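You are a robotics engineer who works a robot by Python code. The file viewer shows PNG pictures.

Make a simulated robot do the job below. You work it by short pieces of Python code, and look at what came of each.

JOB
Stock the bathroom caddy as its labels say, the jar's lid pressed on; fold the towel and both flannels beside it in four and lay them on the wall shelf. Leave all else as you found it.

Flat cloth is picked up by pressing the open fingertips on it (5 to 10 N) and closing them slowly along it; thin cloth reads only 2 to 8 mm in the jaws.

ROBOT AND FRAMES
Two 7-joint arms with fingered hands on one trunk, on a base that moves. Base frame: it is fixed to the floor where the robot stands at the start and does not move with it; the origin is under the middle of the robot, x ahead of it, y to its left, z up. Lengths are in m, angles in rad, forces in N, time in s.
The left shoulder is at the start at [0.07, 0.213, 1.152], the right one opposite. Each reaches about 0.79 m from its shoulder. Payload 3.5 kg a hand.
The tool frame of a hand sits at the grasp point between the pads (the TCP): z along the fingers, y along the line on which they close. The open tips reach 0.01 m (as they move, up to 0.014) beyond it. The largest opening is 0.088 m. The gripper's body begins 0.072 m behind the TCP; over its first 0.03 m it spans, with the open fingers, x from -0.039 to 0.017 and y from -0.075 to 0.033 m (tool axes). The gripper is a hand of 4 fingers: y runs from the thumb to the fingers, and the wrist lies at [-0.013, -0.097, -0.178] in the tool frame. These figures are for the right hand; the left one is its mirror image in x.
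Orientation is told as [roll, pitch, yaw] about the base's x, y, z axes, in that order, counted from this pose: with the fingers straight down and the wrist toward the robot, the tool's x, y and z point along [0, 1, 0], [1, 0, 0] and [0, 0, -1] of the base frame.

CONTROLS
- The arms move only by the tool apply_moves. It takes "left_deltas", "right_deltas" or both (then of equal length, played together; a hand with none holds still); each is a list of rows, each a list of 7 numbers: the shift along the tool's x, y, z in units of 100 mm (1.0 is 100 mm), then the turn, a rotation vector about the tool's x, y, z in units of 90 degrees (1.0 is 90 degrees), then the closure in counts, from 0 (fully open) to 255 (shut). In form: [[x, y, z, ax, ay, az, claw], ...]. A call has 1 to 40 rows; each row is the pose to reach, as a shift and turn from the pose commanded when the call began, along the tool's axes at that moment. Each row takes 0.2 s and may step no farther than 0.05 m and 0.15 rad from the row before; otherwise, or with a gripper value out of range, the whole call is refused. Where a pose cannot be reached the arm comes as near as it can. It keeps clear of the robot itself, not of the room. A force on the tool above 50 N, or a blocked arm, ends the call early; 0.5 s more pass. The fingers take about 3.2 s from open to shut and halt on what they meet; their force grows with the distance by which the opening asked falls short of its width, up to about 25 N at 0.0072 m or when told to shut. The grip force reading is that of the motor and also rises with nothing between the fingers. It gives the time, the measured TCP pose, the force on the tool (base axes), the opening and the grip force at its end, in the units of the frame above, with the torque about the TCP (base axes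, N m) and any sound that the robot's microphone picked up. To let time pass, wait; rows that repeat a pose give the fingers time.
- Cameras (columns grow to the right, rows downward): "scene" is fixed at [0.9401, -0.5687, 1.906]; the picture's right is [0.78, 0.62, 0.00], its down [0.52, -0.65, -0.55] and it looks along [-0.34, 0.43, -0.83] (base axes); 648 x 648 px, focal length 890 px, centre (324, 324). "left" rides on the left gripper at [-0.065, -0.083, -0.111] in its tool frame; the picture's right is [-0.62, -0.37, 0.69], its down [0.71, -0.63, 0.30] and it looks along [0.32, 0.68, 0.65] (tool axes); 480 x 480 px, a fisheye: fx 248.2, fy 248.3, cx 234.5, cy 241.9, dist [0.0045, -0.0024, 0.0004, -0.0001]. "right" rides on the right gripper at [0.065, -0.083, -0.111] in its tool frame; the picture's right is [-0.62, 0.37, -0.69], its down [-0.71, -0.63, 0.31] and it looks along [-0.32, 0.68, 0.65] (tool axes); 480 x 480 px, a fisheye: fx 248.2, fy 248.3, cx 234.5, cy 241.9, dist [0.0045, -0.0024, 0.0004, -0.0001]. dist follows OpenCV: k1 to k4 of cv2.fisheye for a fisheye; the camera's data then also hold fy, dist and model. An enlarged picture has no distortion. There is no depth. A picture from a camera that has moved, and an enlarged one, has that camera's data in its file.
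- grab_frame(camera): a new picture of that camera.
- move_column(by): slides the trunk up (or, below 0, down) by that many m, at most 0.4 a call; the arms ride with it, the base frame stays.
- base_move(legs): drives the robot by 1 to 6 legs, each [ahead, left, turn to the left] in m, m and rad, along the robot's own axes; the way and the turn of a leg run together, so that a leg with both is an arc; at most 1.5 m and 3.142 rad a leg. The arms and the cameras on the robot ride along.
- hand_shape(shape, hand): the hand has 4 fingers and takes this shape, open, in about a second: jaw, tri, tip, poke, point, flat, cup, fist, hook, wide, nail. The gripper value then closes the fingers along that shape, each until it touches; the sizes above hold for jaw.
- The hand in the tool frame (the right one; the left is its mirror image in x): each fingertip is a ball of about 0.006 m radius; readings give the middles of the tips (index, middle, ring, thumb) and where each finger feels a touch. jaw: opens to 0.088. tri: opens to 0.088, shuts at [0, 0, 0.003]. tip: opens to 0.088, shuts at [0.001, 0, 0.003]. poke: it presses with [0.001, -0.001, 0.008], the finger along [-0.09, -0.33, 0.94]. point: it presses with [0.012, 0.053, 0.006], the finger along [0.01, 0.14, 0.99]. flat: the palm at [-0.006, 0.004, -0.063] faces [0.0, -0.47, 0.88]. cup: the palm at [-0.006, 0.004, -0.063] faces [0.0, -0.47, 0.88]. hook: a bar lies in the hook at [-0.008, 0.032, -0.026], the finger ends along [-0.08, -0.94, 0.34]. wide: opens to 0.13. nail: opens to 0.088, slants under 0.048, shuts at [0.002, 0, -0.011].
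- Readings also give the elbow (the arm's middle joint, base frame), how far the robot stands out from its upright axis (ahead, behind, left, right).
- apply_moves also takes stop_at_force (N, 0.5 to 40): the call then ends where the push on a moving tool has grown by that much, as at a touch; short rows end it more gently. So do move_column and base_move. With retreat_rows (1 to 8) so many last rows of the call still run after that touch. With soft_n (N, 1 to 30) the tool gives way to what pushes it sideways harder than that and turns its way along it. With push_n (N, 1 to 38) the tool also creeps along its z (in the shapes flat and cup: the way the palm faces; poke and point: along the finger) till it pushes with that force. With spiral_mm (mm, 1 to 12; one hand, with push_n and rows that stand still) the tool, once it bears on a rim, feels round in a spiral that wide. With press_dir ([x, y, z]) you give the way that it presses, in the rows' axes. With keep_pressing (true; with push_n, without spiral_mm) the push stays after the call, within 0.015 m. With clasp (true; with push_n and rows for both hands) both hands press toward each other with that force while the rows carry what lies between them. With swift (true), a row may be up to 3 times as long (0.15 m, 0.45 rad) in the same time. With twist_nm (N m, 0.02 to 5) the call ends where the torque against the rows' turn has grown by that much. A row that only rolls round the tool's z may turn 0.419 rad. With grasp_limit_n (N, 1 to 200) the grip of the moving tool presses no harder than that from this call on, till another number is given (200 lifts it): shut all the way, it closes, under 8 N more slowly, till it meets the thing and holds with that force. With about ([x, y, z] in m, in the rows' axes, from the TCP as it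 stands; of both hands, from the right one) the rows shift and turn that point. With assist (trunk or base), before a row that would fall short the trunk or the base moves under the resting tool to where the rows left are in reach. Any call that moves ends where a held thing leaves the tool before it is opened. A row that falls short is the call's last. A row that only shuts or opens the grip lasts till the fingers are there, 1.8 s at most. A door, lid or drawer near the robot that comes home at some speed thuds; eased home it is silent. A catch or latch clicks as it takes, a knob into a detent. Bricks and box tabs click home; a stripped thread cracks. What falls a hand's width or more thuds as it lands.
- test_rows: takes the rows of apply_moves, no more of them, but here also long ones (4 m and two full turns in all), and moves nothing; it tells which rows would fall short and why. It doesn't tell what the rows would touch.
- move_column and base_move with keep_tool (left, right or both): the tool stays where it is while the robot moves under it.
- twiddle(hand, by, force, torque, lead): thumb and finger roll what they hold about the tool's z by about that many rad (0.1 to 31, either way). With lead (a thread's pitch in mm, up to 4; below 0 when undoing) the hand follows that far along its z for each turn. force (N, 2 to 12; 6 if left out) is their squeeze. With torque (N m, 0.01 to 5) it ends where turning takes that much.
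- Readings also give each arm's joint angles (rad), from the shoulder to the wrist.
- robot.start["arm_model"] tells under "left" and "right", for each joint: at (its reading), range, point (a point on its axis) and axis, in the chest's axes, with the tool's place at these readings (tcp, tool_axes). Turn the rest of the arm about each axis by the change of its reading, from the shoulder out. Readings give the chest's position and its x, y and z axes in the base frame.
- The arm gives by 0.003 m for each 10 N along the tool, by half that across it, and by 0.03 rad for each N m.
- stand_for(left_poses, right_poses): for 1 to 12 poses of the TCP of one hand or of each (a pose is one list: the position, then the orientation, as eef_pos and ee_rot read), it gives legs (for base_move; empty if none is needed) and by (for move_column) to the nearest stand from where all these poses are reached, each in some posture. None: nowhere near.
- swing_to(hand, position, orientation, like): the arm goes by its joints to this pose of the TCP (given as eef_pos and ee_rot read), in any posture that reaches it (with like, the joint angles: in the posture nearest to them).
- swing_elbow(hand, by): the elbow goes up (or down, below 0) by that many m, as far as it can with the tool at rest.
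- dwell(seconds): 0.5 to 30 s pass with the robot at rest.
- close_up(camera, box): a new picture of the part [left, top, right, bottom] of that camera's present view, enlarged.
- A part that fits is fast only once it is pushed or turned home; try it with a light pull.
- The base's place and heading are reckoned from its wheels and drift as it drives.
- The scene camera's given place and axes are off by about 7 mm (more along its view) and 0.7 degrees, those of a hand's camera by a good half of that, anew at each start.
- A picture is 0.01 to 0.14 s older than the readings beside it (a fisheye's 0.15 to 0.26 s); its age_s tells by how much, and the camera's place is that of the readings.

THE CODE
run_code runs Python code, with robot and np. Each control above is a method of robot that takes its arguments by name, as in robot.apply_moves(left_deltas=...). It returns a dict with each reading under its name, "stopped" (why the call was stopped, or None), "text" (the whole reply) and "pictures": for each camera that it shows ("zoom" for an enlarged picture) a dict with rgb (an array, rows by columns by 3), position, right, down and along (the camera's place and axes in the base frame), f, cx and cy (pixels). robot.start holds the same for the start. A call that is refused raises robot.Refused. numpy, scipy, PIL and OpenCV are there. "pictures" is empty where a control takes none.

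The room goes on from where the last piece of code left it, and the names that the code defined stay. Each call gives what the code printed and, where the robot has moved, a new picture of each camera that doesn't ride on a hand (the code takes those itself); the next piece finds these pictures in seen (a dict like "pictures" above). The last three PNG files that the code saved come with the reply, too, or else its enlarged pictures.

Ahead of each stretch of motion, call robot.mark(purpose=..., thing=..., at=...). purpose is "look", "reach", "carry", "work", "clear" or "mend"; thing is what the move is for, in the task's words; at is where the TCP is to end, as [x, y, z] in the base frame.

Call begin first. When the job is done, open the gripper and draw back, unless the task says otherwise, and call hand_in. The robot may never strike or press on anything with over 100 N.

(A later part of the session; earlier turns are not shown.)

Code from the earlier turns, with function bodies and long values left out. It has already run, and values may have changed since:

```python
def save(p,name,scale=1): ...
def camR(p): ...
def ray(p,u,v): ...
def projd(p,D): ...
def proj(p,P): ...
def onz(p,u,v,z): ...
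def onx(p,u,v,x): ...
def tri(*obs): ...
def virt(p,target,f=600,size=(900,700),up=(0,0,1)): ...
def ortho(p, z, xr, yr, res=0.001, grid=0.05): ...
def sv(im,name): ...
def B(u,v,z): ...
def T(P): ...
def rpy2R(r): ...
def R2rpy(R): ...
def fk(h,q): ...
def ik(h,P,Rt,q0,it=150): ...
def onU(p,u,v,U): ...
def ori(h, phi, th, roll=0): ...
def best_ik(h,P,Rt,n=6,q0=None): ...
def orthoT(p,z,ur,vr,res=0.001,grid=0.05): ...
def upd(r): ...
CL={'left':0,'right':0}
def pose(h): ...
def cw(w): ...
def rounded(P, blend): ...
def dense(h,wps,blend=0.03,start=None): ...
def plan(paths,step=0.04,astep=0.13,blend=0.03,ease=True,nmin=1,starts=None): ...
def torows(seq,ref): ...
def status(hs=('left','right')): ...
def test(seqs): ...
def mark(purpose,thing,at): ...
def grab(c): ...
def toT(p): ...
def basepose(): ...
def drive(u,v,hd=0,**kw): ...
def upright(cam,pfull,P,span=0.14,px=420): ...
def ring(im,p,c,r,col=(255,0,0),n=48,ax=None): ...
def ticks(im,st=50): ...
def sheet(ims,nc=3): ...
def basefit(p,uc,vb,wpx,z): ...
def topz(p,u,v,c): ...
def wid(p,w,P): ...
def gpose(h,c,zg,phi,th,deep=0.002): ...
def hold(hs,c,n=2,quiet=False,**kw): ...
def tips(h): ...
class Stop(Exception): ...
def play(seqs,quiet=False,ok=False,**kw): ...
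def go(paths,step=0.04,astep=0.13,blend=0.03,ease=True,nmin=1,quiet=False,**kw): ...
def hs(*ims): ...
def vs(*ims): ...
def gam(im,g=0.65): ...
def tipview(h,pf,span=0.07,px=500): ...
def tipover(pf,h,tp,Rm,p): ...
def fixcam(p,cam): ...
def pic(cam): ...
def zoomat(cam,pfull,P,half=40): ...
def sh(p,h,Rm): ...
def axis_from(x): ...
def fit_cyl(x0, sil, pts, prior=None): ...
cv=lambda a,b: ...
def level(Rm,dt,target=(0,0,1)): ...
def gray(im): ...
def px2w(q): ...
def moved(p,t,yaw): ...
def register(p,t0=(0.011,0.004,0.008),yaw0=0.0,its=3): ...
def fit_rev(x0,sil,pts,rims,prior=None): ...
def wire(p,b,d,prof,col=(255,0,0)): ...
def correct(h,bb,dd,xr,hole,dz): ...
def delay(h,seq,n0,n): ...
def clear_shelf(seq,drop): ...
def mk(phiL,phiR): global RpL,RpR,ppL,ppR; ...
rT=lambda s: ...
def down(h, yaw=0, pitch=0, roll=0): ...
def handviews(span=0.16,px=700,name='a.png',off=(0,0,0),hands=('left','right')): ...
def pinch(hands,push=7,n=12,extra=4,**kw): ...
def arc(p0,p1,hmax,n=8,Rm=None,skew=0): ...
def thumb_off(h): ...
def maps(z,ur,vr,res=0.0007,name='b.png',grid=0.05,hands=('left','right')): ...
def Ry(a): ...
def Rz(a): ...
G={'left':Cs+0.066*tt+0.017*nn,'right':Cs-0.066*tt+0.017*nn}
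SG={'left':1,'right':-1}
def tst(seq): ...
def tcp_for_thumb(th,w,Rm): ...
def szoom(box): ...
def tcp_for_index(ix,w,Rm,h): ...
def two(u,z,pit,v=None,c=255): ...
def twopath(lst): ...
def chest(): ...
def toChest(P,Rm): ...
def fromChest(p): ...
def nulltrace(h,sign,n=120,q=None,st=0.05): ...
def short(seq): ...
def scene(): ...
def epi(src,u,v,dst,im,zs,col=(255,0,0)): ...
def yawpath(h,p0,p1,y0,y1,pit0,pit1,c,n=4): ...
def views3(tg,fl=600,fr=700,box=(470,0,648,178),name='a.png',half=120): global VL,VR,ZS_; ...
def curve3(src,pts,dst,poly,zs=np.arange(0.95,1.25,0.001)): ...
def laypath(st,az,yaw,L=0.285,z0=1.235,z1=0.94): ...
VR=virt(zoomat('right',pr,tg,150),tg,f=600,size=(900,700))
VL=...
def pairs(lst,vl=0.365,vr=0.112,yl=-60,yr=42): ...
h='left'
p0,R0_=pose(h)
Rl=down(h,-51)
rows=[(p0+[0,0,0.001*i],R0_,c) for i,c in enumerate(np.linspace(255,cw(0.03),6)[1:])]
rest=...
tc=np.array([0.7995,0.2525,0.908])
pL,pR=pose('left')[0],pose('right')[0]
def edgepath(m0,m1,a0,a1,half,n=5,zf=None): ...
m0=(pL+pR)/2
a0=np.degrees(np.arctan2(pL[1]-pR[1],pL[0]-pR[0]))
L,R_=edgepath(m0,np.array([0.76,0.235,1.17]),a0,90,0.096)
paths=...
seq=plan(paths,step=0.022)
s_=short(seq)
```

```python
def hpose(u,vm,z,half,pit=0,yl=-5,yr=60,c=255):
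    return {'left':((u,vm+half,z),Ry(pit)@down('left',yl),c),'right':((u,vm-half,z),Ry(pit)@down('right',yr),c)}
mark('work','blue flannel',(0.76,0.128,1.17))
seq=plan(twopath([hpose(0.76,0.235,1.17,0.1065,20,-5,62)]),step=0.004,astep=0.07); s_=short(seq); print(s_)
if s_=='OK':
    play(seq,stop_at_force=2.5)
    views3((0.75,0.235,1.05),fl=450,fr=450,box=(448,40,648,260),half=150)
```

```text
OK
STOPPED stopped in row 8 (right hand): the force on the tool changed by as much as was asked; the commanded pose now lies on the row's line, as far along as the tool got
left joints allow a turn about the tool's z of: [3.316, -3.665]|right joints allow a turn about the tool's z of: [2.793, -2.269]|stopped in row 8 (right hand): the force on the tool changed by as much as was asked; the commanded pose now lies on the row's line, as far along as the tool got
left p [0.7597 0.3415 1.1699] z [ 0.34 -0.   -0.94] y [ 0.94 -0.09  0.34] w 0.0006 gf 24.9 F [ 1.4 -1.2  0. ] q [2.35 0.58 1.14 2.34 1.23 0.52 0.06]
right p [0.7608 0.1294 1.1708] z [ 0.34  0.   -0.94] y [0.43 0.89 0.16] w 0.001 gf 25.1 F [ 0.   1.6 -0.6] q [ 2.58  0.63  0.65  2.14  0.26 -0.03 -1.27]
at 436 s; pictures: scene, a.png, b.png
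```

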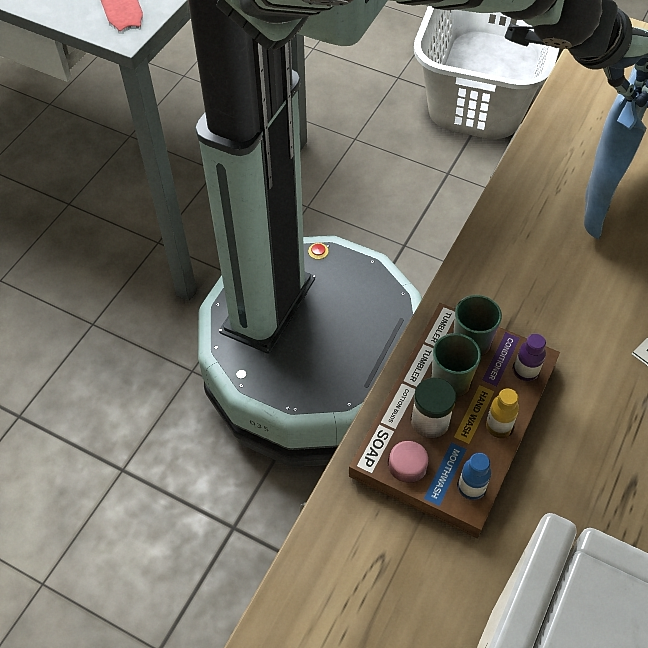

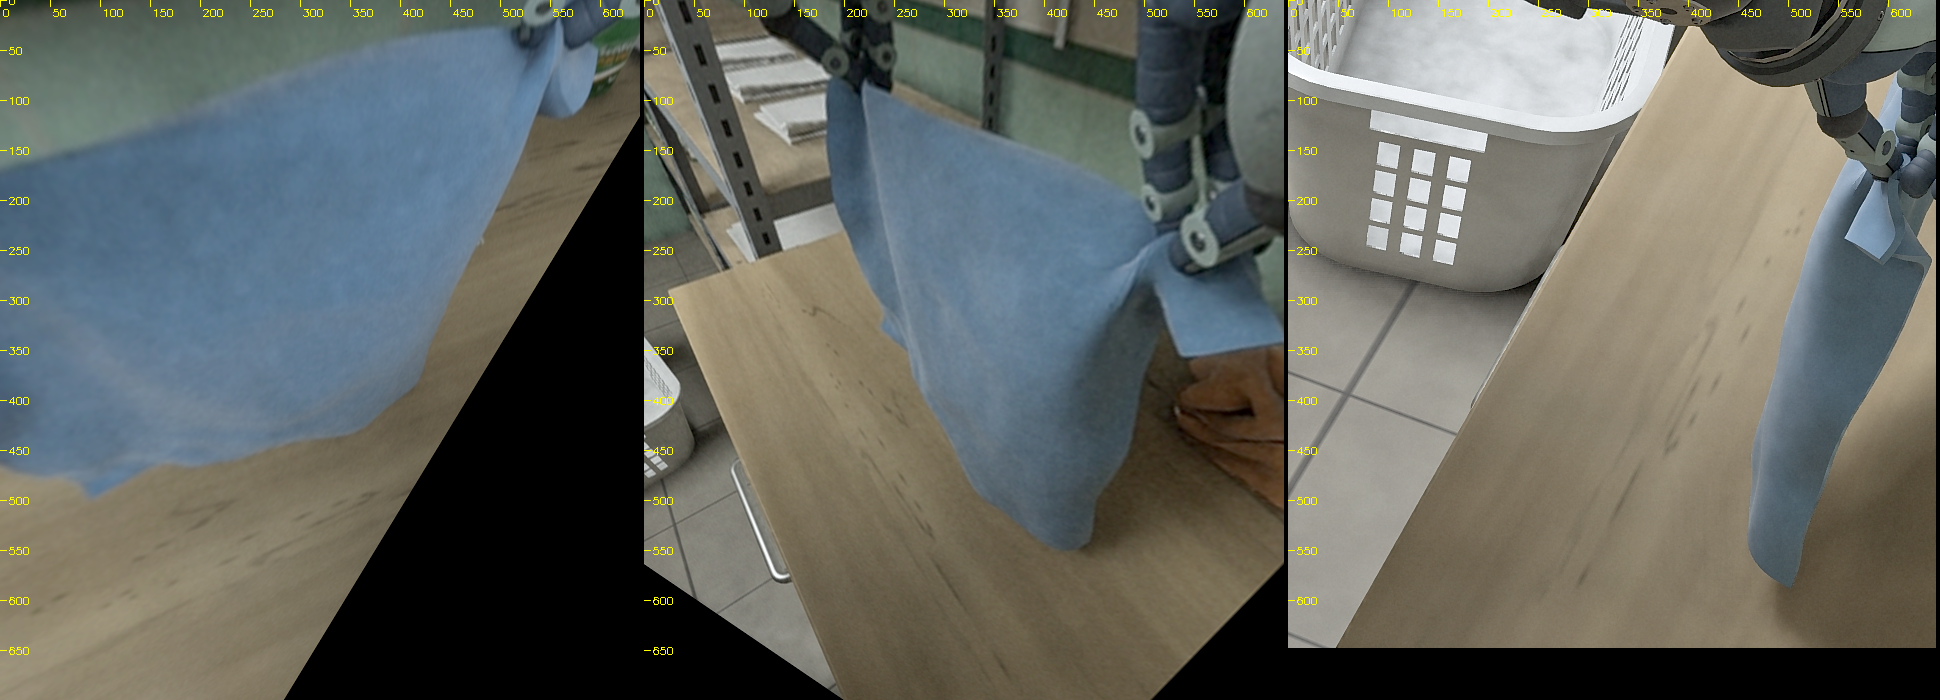

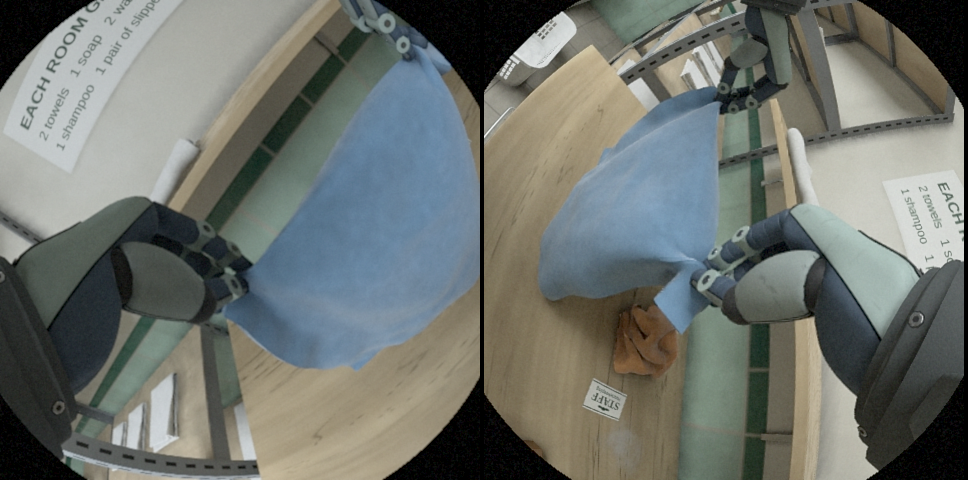

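```python
mark('work','blue flannel',(0.85,0.14,1.165))
seq=plan(twopath([hpose(0.77,0.236,1.17,0.1035,20,-5,55),hpose(0.85,0.245,1.165,0.102,20,-5,15)]),step=0.02,astep=0.1,blend=0.005); s_=short(seq); print(s_)
if s_=='OK':
    play(seq)
    views3((0.84,0.245,1.04),fl=450,fr=450,box=(498,90,648,300),half=150)
```

```text
OK
left joints allow a turn about the tool's z of: [3.665, -1.745]|right joints allow a turn about the tool's z of: [1.571, -3.491]
left p [0.8504 0.3472 1.1648] z [ 0.35  0.   -0.94] y [ 0.93 -0.09  0.34] w 0.0006 gf 25.5 F [ 1.7 -0.8  0.1] q [ 2.22  0.59  1.08  1.98  0.98  0.52 -0.35]
right p [0.8494 0.1431 1.1635] z [ 0.34  0.   -0.94] y [0.91 0.26 0.32] w 0.001 gf 25.2 F [-0.   1.4 -0.7] q [ 2.43  0.3   0.74  1.94  0.6   0.37 -0.33]
at 441 s; pictures: scene, a.png, b.png
```

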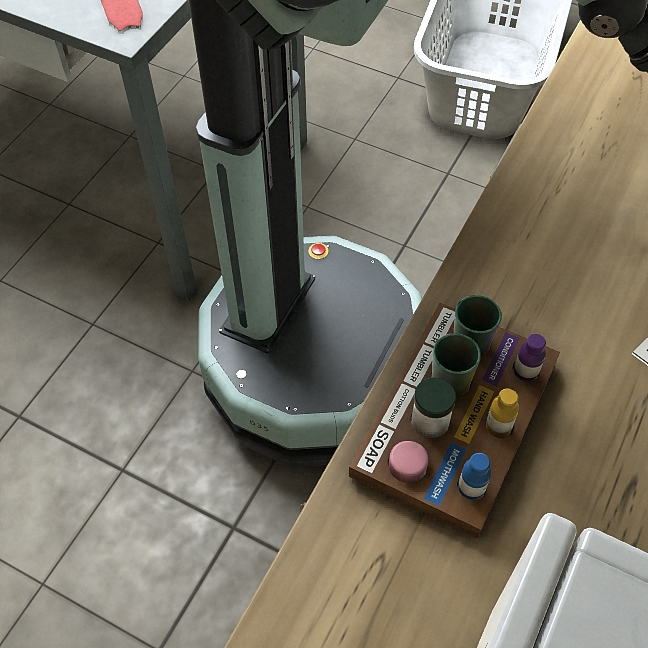

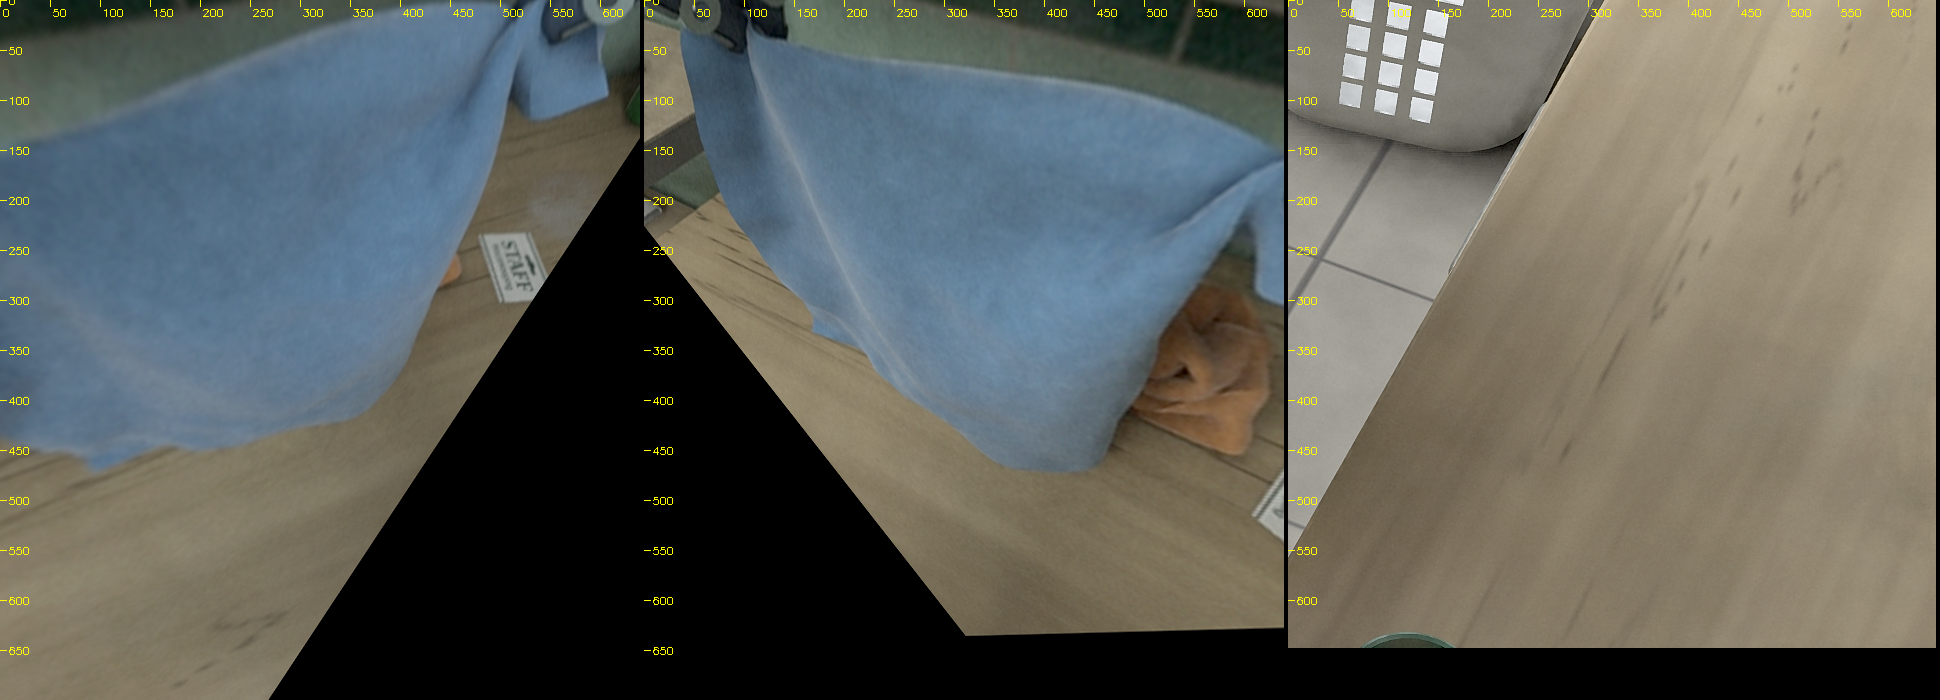

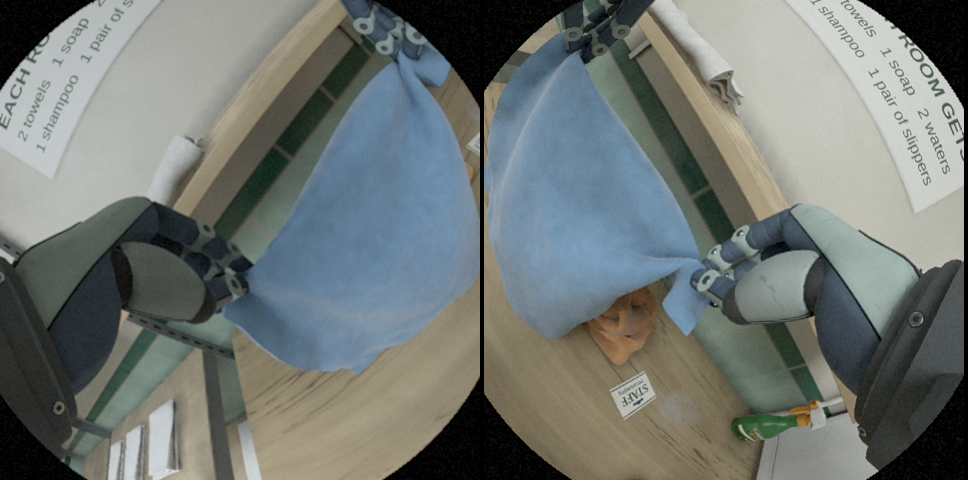

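```python
lst=[hpose(0.872,0.245,1.142,0.1005,20,-5,18),hpose(0.855,0.245,1.115,0.1005,20,-8,20),hpose(0.795,0.245,1.06,0.1005,15,-10,20),hpose(0.72,0.245,0.985,0.1005,10,-12,20),hpose(0.66,0.245,0.922,0.1005,8,-15,20)]
seq=plan(twopath(lst),step=0.018,blend=0.015); s_=short(seq); print(s_,len(seq['left']))
mark('work','blue flannel',lst[-1]['right'][0])
if s_=='OK':
    play(seq)
    views3((0.76,0.245,0.90),fl=450,fr=450,box=(448,60,648,280),half=150)
```

```text
OK 21
left joints allow a turn about the tool's z of: [0.0, 0.0]|right joints allow a turn about the tool's z of: [0.0, 0.0]
left p [0.6596 0.3446 0.9224] z [ 0.14  0.   -0.99] y [ 0.96 -0.25  0.14] w 0.0006 gf 25.0 F [ 1.1 -0.   0.2] q [ 1.69  0.64  0.78  2.37  0.57  1.17 -0.56]
right p [0.6597 0.1442 0.9224] z [ 0.14 -0.   -0.99] y [0.93 0.34 0.13] w 0.001 gf 24.7 F [0.4 0.2 0.2] q [ 1.89  0.1   0.61  2.31  0.67  1.07 -0.02]
at 446 s; pictures: scene, a.png, b.png
```

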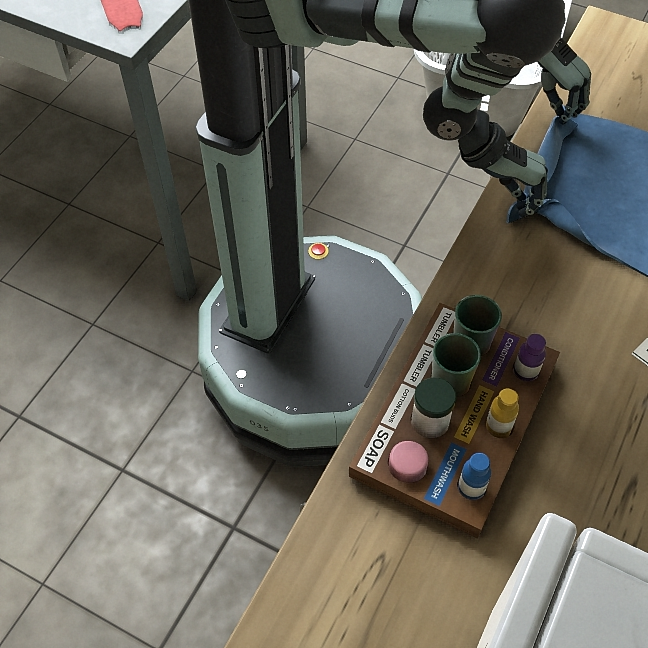

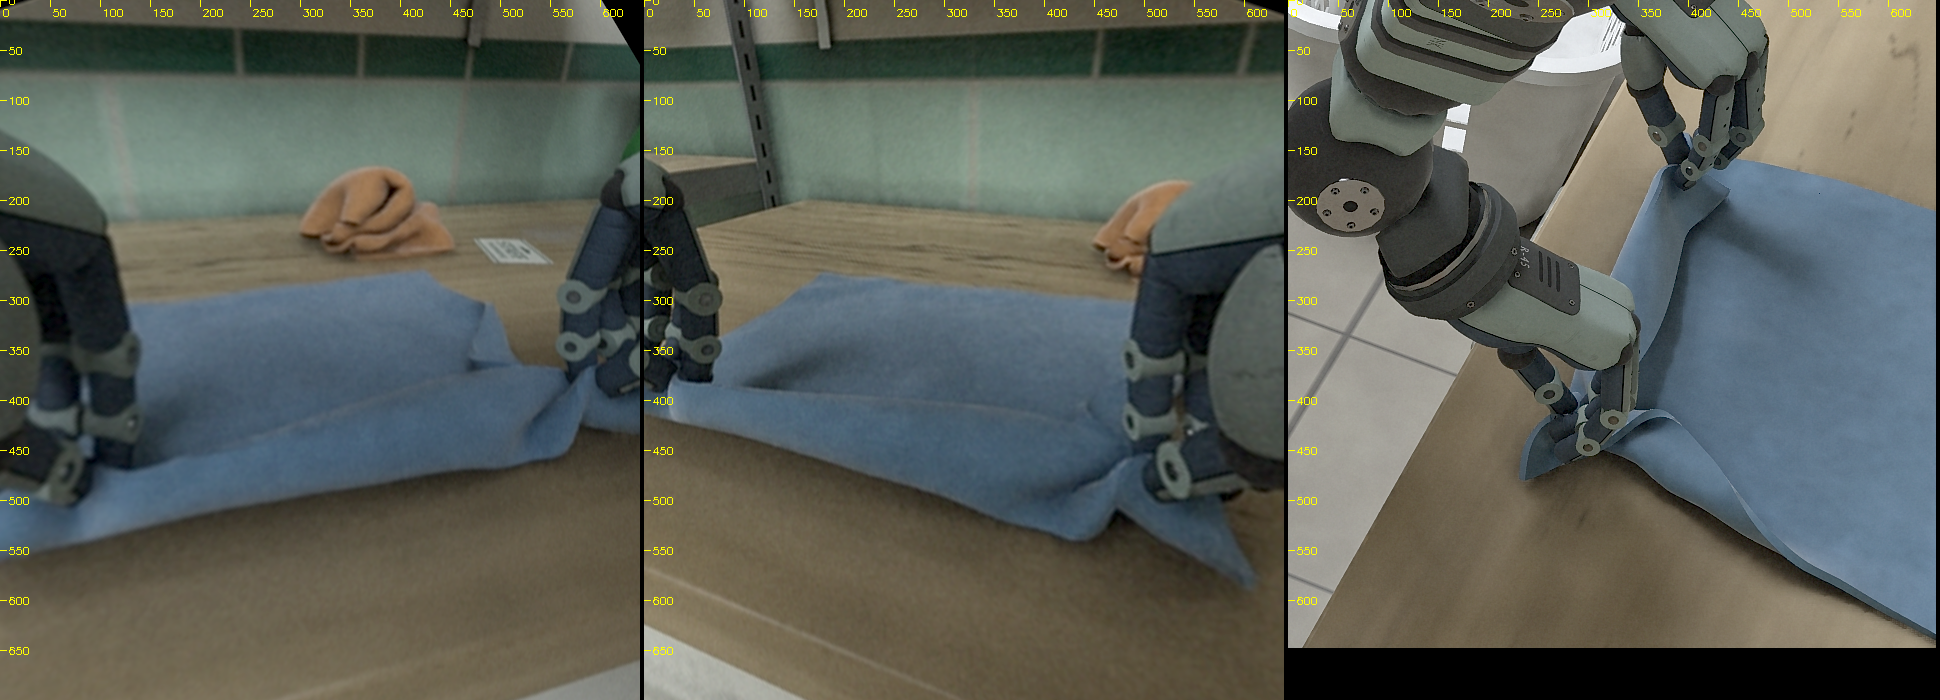

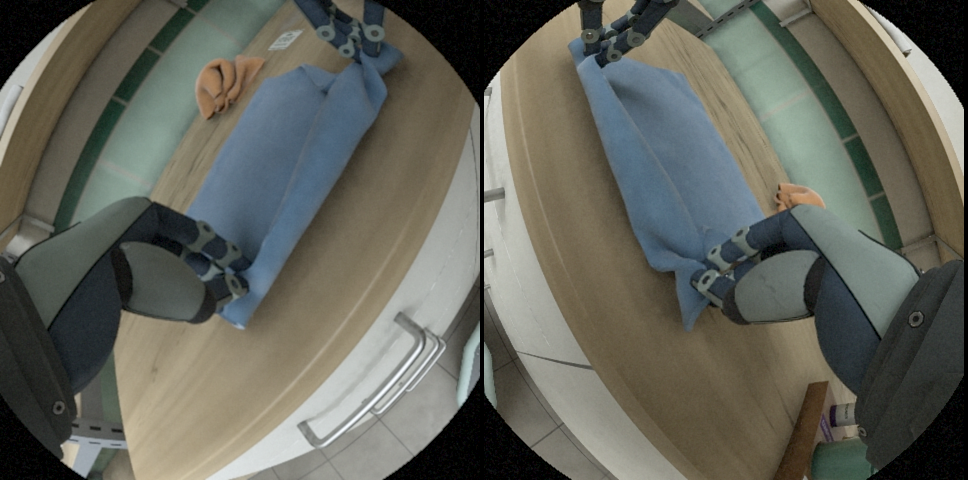

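```python
def relseq(pts):
    return {h:[d[h] for d in pts] for h in G}
best=None
for pe,ub in ((0,0.612),(-8,0.612),(-15,0.612),(-10,0.625)):
    pts=[hpose(0.655,0.245,0.932,0.1005,5,-15,22),hpose(0.65,0.245,0.938,0.1005,2,-16,24,225)]
    for f in np.linspace(0,1,7)[1:]:
        pts.append(hpose(0.65+(ub-0.65)*f,0.245,0.938-0.008*f,0.1005+0.008*f,2+(pe-2)*f,-16-6*f,24+4*f,225+(cw(0.042)-225)*min(1,1.3*f)))
    seq=relseq(pts); 
    rest=plan({h:[(np.array(seq[h][-1][0])+[0.005,0,0.04],None,cw(0.042)),(np.array(seq[h][-1][0])+[0.05,0,0.075],down(h,-15*SG[h]),cw(0.042))] for h in G},starts={h:(np.array(seq[h][-1][0]),*seq[h][-1][1:]) for h in G},step=0.025)
    seq={h:[(np.array(a),b,c) for a,b,c in seq[h]]+rest[h] for h in G}
    s_=short(seq); print(pe,ub,s_)
    if s_=='OK': best=seq; break
if best:
    mark('clear','blue flannel',best['right'][-1][0]); play(best)
    zb=szoom([468,70,648,300]); maps(0.894,(0.55,0.95),(0.05,0.45),0.0008,'b.png'); sv(gam(zb['rgb'],0.6),'a.png')
```

```text
0 0.612 left hand would fall short: row 10.. (row 10..: joint 4 at its end (1 is at the shoulder) /14
-8 0.612 OK
left joints allow a turn about the tool's z of: [3.142, 0.0]|right joints allow a turn about the tool's z of: [0.873, -3.142]
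left p [0.6628 0.353  1.0051] z [-0.01 -0.   -1.  ] y [ 0.96 -0.27 -0.  ] w 0.0406 gf 0.0 F [0.7 0.2 0.5] q [ 2.03  0.68  0.95  2.48  0.98  0.66 -0.2 ]
right p [0.6619 0.1363 1.0049] z [-0.01  0.   -1.  ] y [ 0.97  0.26 -0.  ] w 0.0406 gf 0.0 F [ 0.2 -0.7  0.4] q [2.3  0.13 0.65 2.42 0.62 0.61 0.12]
at 450 s; pictures: scene, b.png, a.png
```

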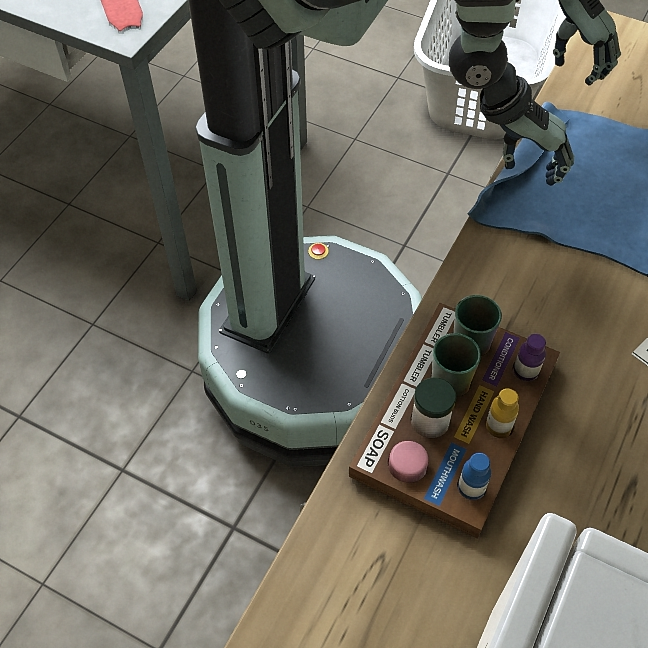

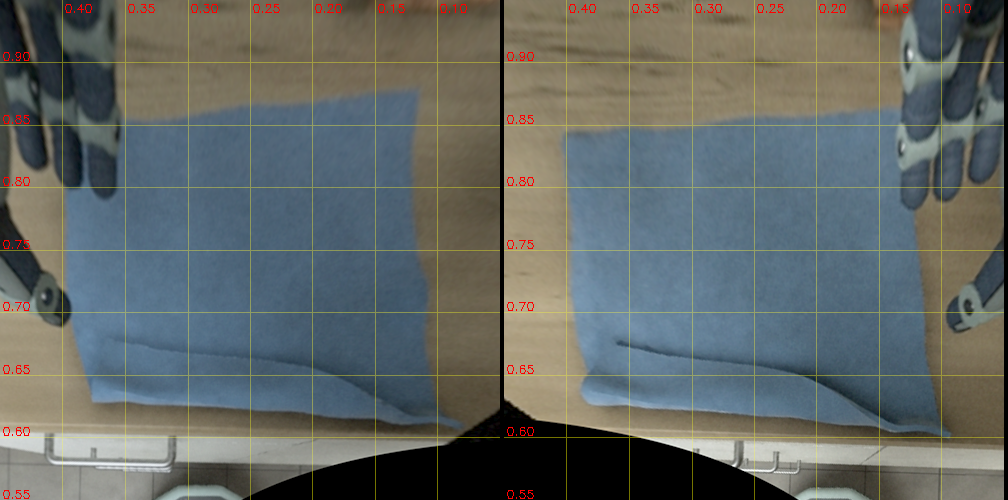

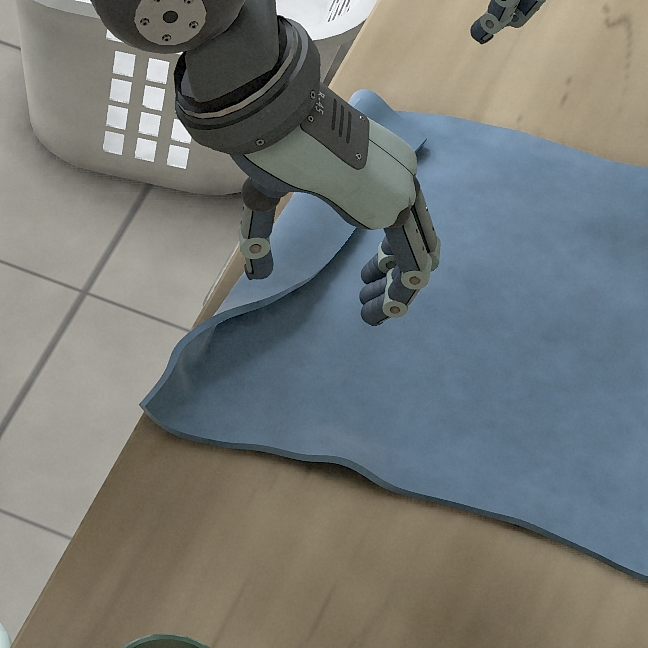

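```python
def sq(c,ya,half,z,pit=0,yl=0,yr=0,cl=255):
    t_=np.array([-np.sin(np.radians(ya)),np.cos(np.radians(ya)),0]); c=np.array([c[0],c[1],z])
    return {'left':(c+half*t_,Rz(ya)@Ry(pit)@down('left',yl),cl),'right':(c-half*t_,Rz(ya)@Ry(pit)@down('right',yr),cl)}
d=sq((0.820,0.258),4.5,0.118,0.94,0,0,0,cw(0.04))
mark('reach','blue flannel',d['right'][0]-[0,0,0.035])
seq=plan(twopath([sq((0.79,0.255),4.5,0.116,0.985,0,-4,4,cw(0.04)),d]),step=0.03); s_=short(seq); print(s_)
if s_=='OK':
    play(seq)
    ims=[]
    for h in G:
        p=pose(h)[0]; zz=zoomat(h,pic(h),(p[0]+0.0,p[1],0.894),95); ims.append(gam(ortho(zz,0.894,(0.76,0.90),(p[1]-0.07,p[1]+0.07),0.00025,0.02),0.6)); print(tips(h))
    sv(hs(*ims),'a.png')
```

```text
OK
left joints allow a turn about the tool's z of: [4.363, -1.745]|right joints allow a turn about the tool's z of: [1.222, -2.269]
left p [0.8106 0.3763 0.9408] z [ 0.  0. -1.] y [1.   0.08 0.  ] w 0.0397 gf 0.2 F [0.8 0.3 0.1] q [ 1.8   0.52  0.91  1.82  0.83  0.57 -0.28]
right p [0.8289 0.1415 0.9394] z [-0.  0. -1.] y [1.   0.08 0.  ] w 0.0403 gf 0.1 F [ 0.6 -0.4  0.4] q [ 1.97  0.07  0.55  1.68  0.49  0.34 -0.1 ]
[[0.8372 0.3732 0.9379]
 [0.836  0.3885 0.9369]
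 [0.8354 0.401  0.9402]
 [0.7835 0.3745 0.9373]]
[[0.8547 0.1486 0.935 ]
 [0.8561 0.1349 0.9353]
 [0.8572 0.1208 0.9387]
 [0.8018 0.1392 0.9363]]
at 453 s; pictures: scene, a.png
```

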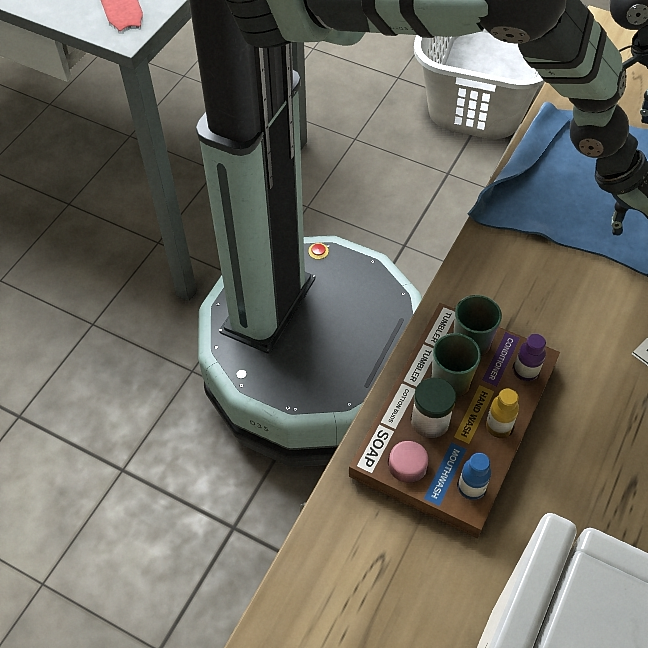

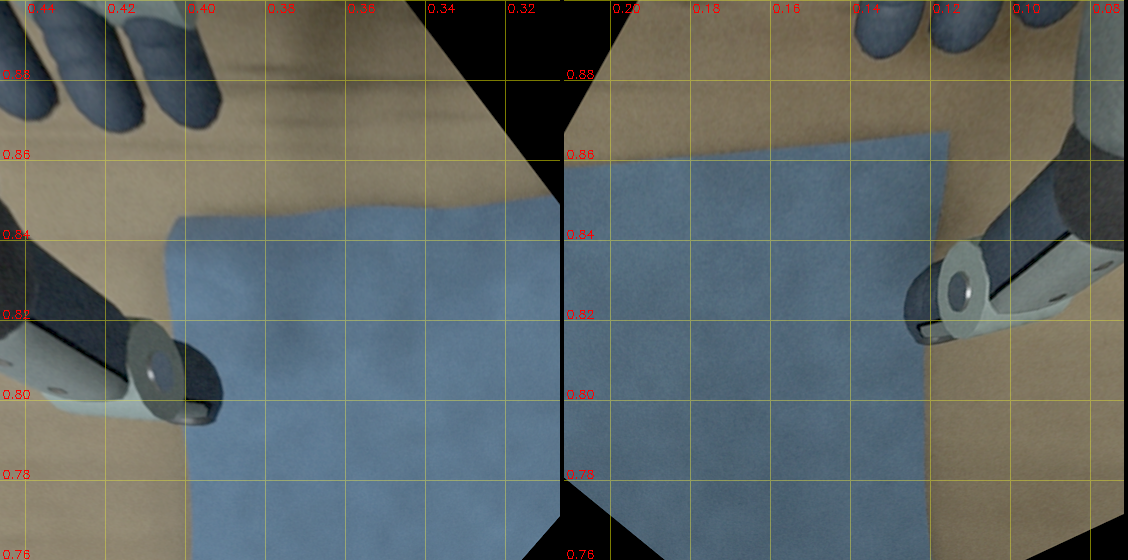

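```python
tL=np.array([0.8085,0.378,0.908]); tR=np.array([0.827,0.143,0.908])
mark('reach','blue flannel',tR-[0,0,0.006])
go({'left':[(tL,d['left'][1],CL['left'])],'right':[(tR,d['right'][1],CL['right'])]},step=0.015)
r=hold(['left','right'],dict(CL),6,push_n=7)
pinch(['left','right'],push=7,n=9)
handviews(0.18,600,'a.png')
```

```text
left joints allow a turn about the tool's z of: [2.967, -1.571]|right joints allow a turn about the tool's z of: [1.222, -2.094]
left p [0.8084 0.3775 0.9077] z [-0.01 -0.   -1.  ] y [ 1.    0.08 -0.01] w 0.0397 gf 0.1 F [0.7 0.3 0.2] q [ 1.73  0.5   0.87  1.76  0.75  0.6  -0.32]
right p [0.8276 0.1424 0.908 ] z [ 0. -0. -1.] y [1.   0.08 0.  ] w 0.0403 gf 0.0 F [ 0.3 -0.3  0.7] q [ 1.88  0.05  0.55  1.62  0.48  0.39 -0.12]
left p [0.8087 0.378  0.9027] z [ 0.  0. -1.] y [1.   0.08 0.  ] w 0.0397 gf 0.1 F [0.4 1.4 7.1] q [ 1.71  0.49  0.87  1.75  0.73  0.61 -0.33]
right p [0.8282 0.1429 0.9036] z [ 0.01 -0.   -1.  ] y [1.   0.08 0.01] w 0.04 gf 0.1 F [-0.2 -0.9  7.4] q [ 1.86  0.05  0.54  1.6   0.48  0.39 -0.12]
left [[-0.0046, 0.0102, 0.0027], [0.0101, 0.0065, 0.0016], [0.0232, 0.0035, -0.0002], [-0.0016, -0.002, 0.0007]] None
right [[0.005, 0.0092, 0.0026], [-0.0096, 0.0067, 0.002], [-0.0227, 0.0033, 0.0007], [0.0017, -0.0047, 0.0009]] None
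None
left p [0.8086 0.3762 0.9017] z [ 0. -0. -1.] y [1.   0.08 0.  ] w 0.0054 gf 25.3 F [ 0.9 -1.3  6.6] q [ 1.71  0.49  0.87  1.75  0.72  0.61 -0.33]
right p [0.8279 0.1426 0.9028] z [ 0.01 -0.   -1.  ] y [1.   0.08 0.01] w 0.0051 gf 24.9 F [-0.6 -0.2  8.1] q [ 1.86  0.05  0.54  1.6   0.47  0.39 -0.12]
at 460 s; pictures: scene, a.png
```

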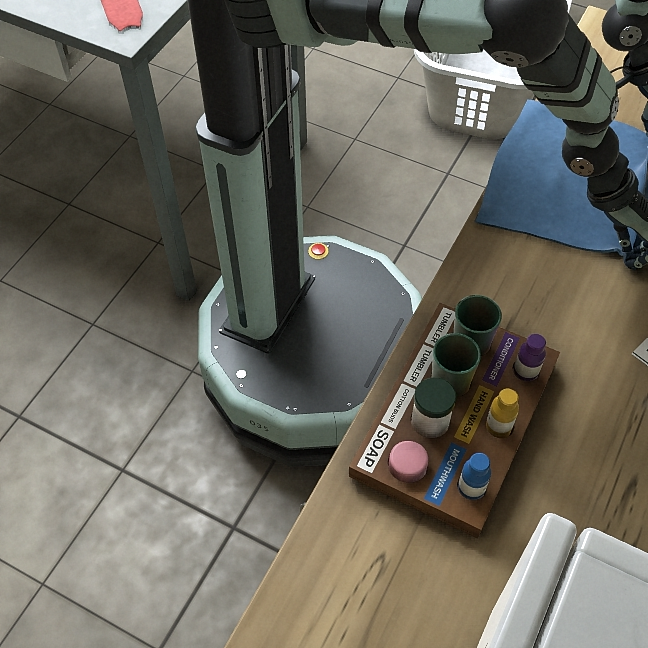

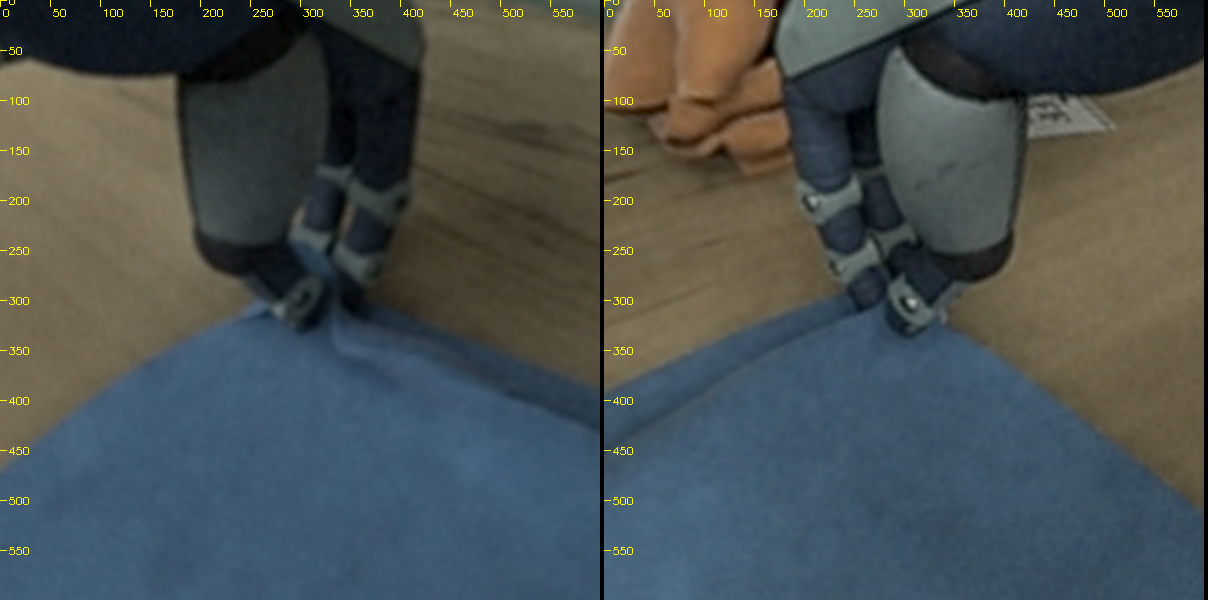

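```python
pL,pR=pose('left')[0],pose('right')[0]; c0=(pL+pR)/2; hf=np.linalg.norm((pL-pR)[:2])/2-0.0005; ya0=np.degrees(np.arctan2(-(pL-pR)[0],(pL-pR)[1])); print(c0,hf,ya0)
VM=0.25
up=[sq(c0,ya0,hf,0.94),sq((0.825,0.256),2,hf,1.06,4),sq((0.835,VM),0,hf,1.13,8),sq((0.84,VM),0,hf,1.16,8)]
seq=plan(twopath(up),step=0.02); s_=short(seq); print(s_)
mark('work','blue flannel',(0.79,0.133,0.92))
if s_=='OK':
    play(seq)
    views3((0.83,0.25,1.03),fl=450,fr=450,box=(498,60,648,280),half=150)
```

```text
[0.8183 0.2594 0.9022] 0.11672815361507664 4.7208479475193155
OK
left joints allow a turn about the tool's z of: [4.189, -1.571]|right joints allow a turn about the tool's z of: [1.222, -2.793]
left p [0.8413 0.3677 1.1554] z [ 0.13  0.   -0.99] y [0.99 0.01 0.13] w 0.0029 gf 25.2 F [ 1.1  0.3 -0.2] q [ 2.24  0.56  1.08  1.86  1.07  0.25 -0.3 ]
right p [0.8418 0.1342 1.1552] z [ 0.13 -0.   -0.99] y [0.99 0.   0.13] w 0.001 gf 25.5 F [ 0.   0.  -0.1] q [ 2.46  0.17  0.71  1.82  0.73  0.07 -0.01]
at 465 s; pictures: scene, a.png, b.png
```

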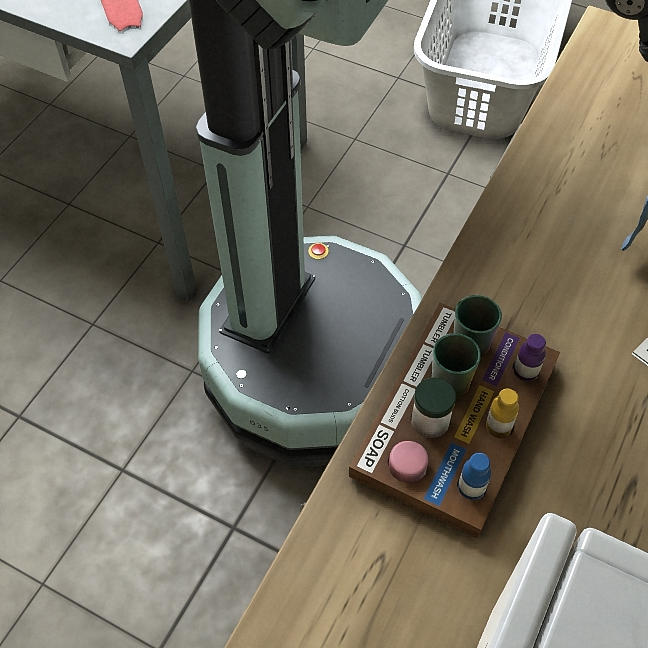

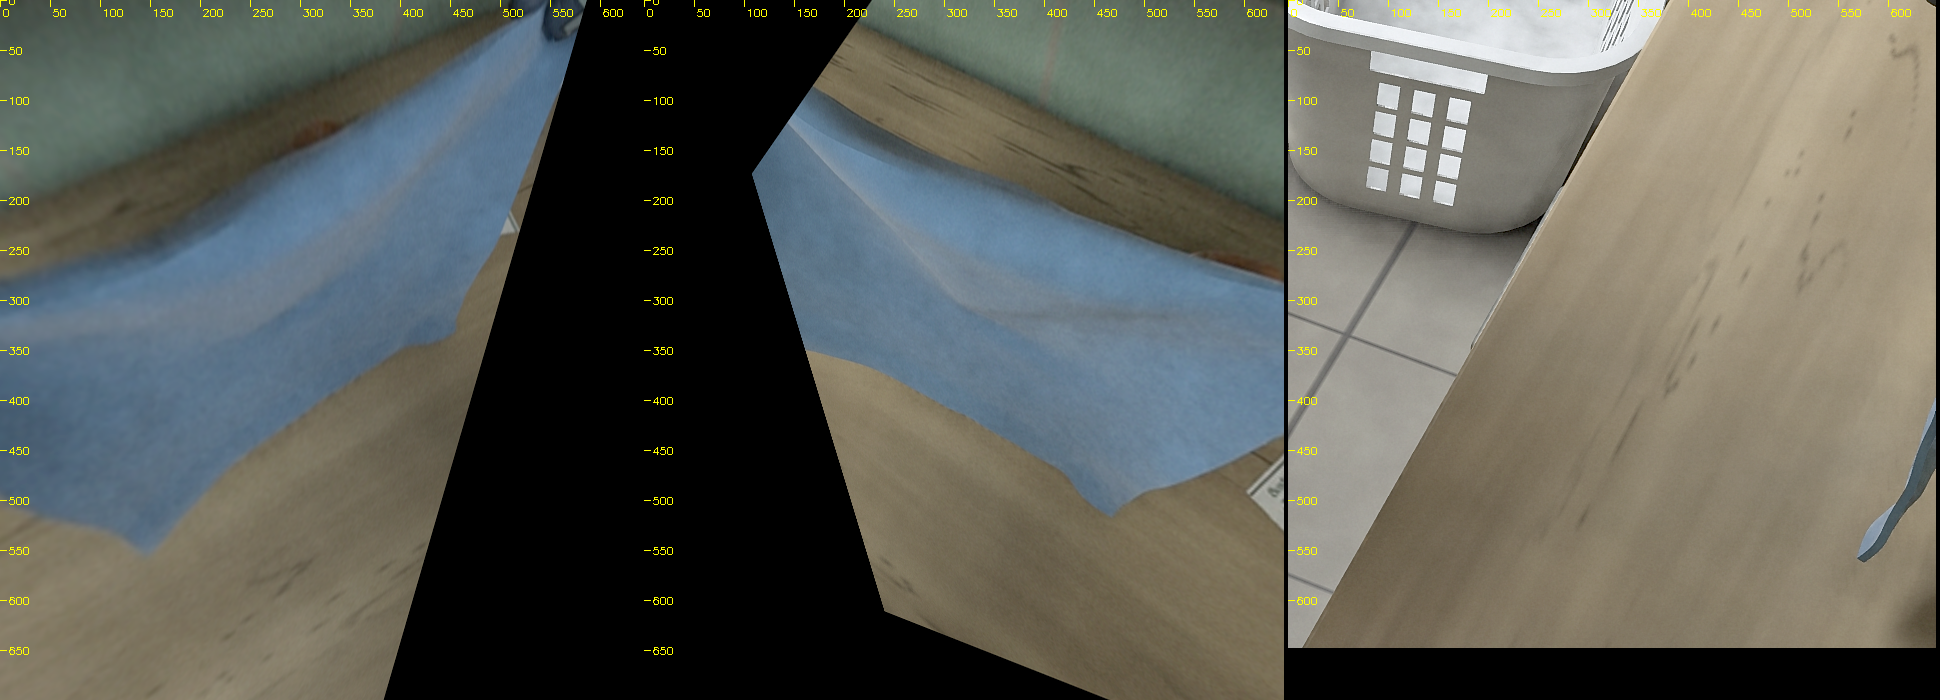

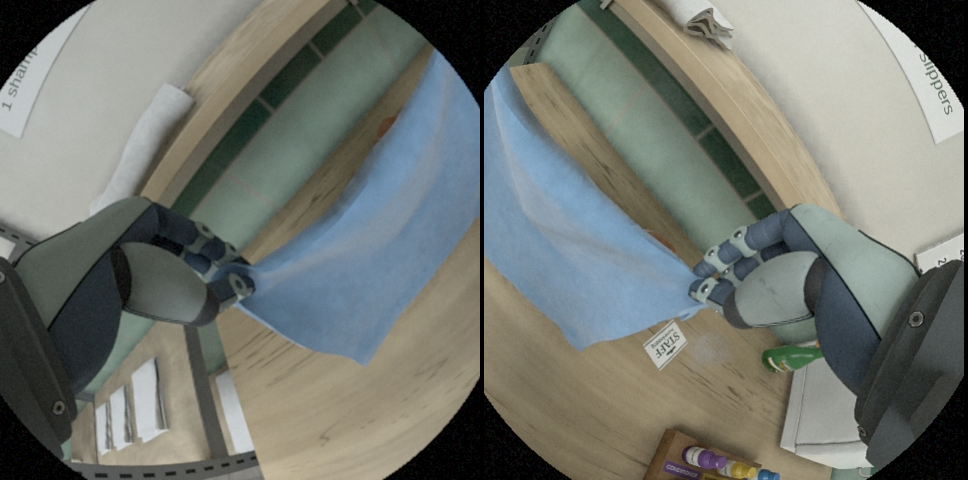

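```python
P,e=tri((ZS_,573,561),(VR,469,516),(VL,452,338)); print('bottom right corner',P,e)
zt=1.155-(P[2]-0.892); print('touch height',zt)
dn=[sq((0.842,VM),0,hf,zt+0.002,6),sq((0.815,VM),0,hf,zt-0.012,5),sq((0.775,VM),0,hf,zt-0.05,3),sq((0.72,VM),0,hf,zt-0.11,0),sq((0.668,VM),0,hf,0.965,0)]
seq=plan(twopath(dn),step=0.016,blend=0.012); s_=short(seq); print(s_,len(seq['left']))
if s_=='OK' and 1.10<zt<1.156:
    play(seq)
    zb=szoom([468,70,648,300]); maps(0.894,(0.6,0.95),(0.05,0.45),0.0007,'b.png'); sv(hs(gam(zb['rgb'],0.6),gam(ortho(zb,0.894,(0.6,0.9),(0.05,0.45),0.0005,0.05),0.6)),'a.png')
```

```text
bottom right corner [0.8192 0.1243 0.9224] [0.0037, 0.004, 0.0058]
touch height 1.1246488844589777
OK 19
left joints allow a turn about the tool's z of: [0.0, -3.491]|right joints allow a turn about the tool's z of: [3.491, -0.175]
left p [0.6676 0.3679 0.9644] z [-0.  0. -1.] y [ 1. -0. -0.] w 0.0019 gf 24.7 F [0.6 0.1 0. ] q [1.92 0.48 0.87 2.41 1.16 0.79 0.29]
right p [0.6695 0.1329 0.9642] z [ 0. -0. -1.] y [ 1. -0.  0.] w 0.001 gf 25.1 F [ 0.1 -0.3  0.4] q [ 2.14 -0.06  0.66  2.32  0.87  0.64  0.62]
at 470 s; pictures: scene, b.png, a.png
```

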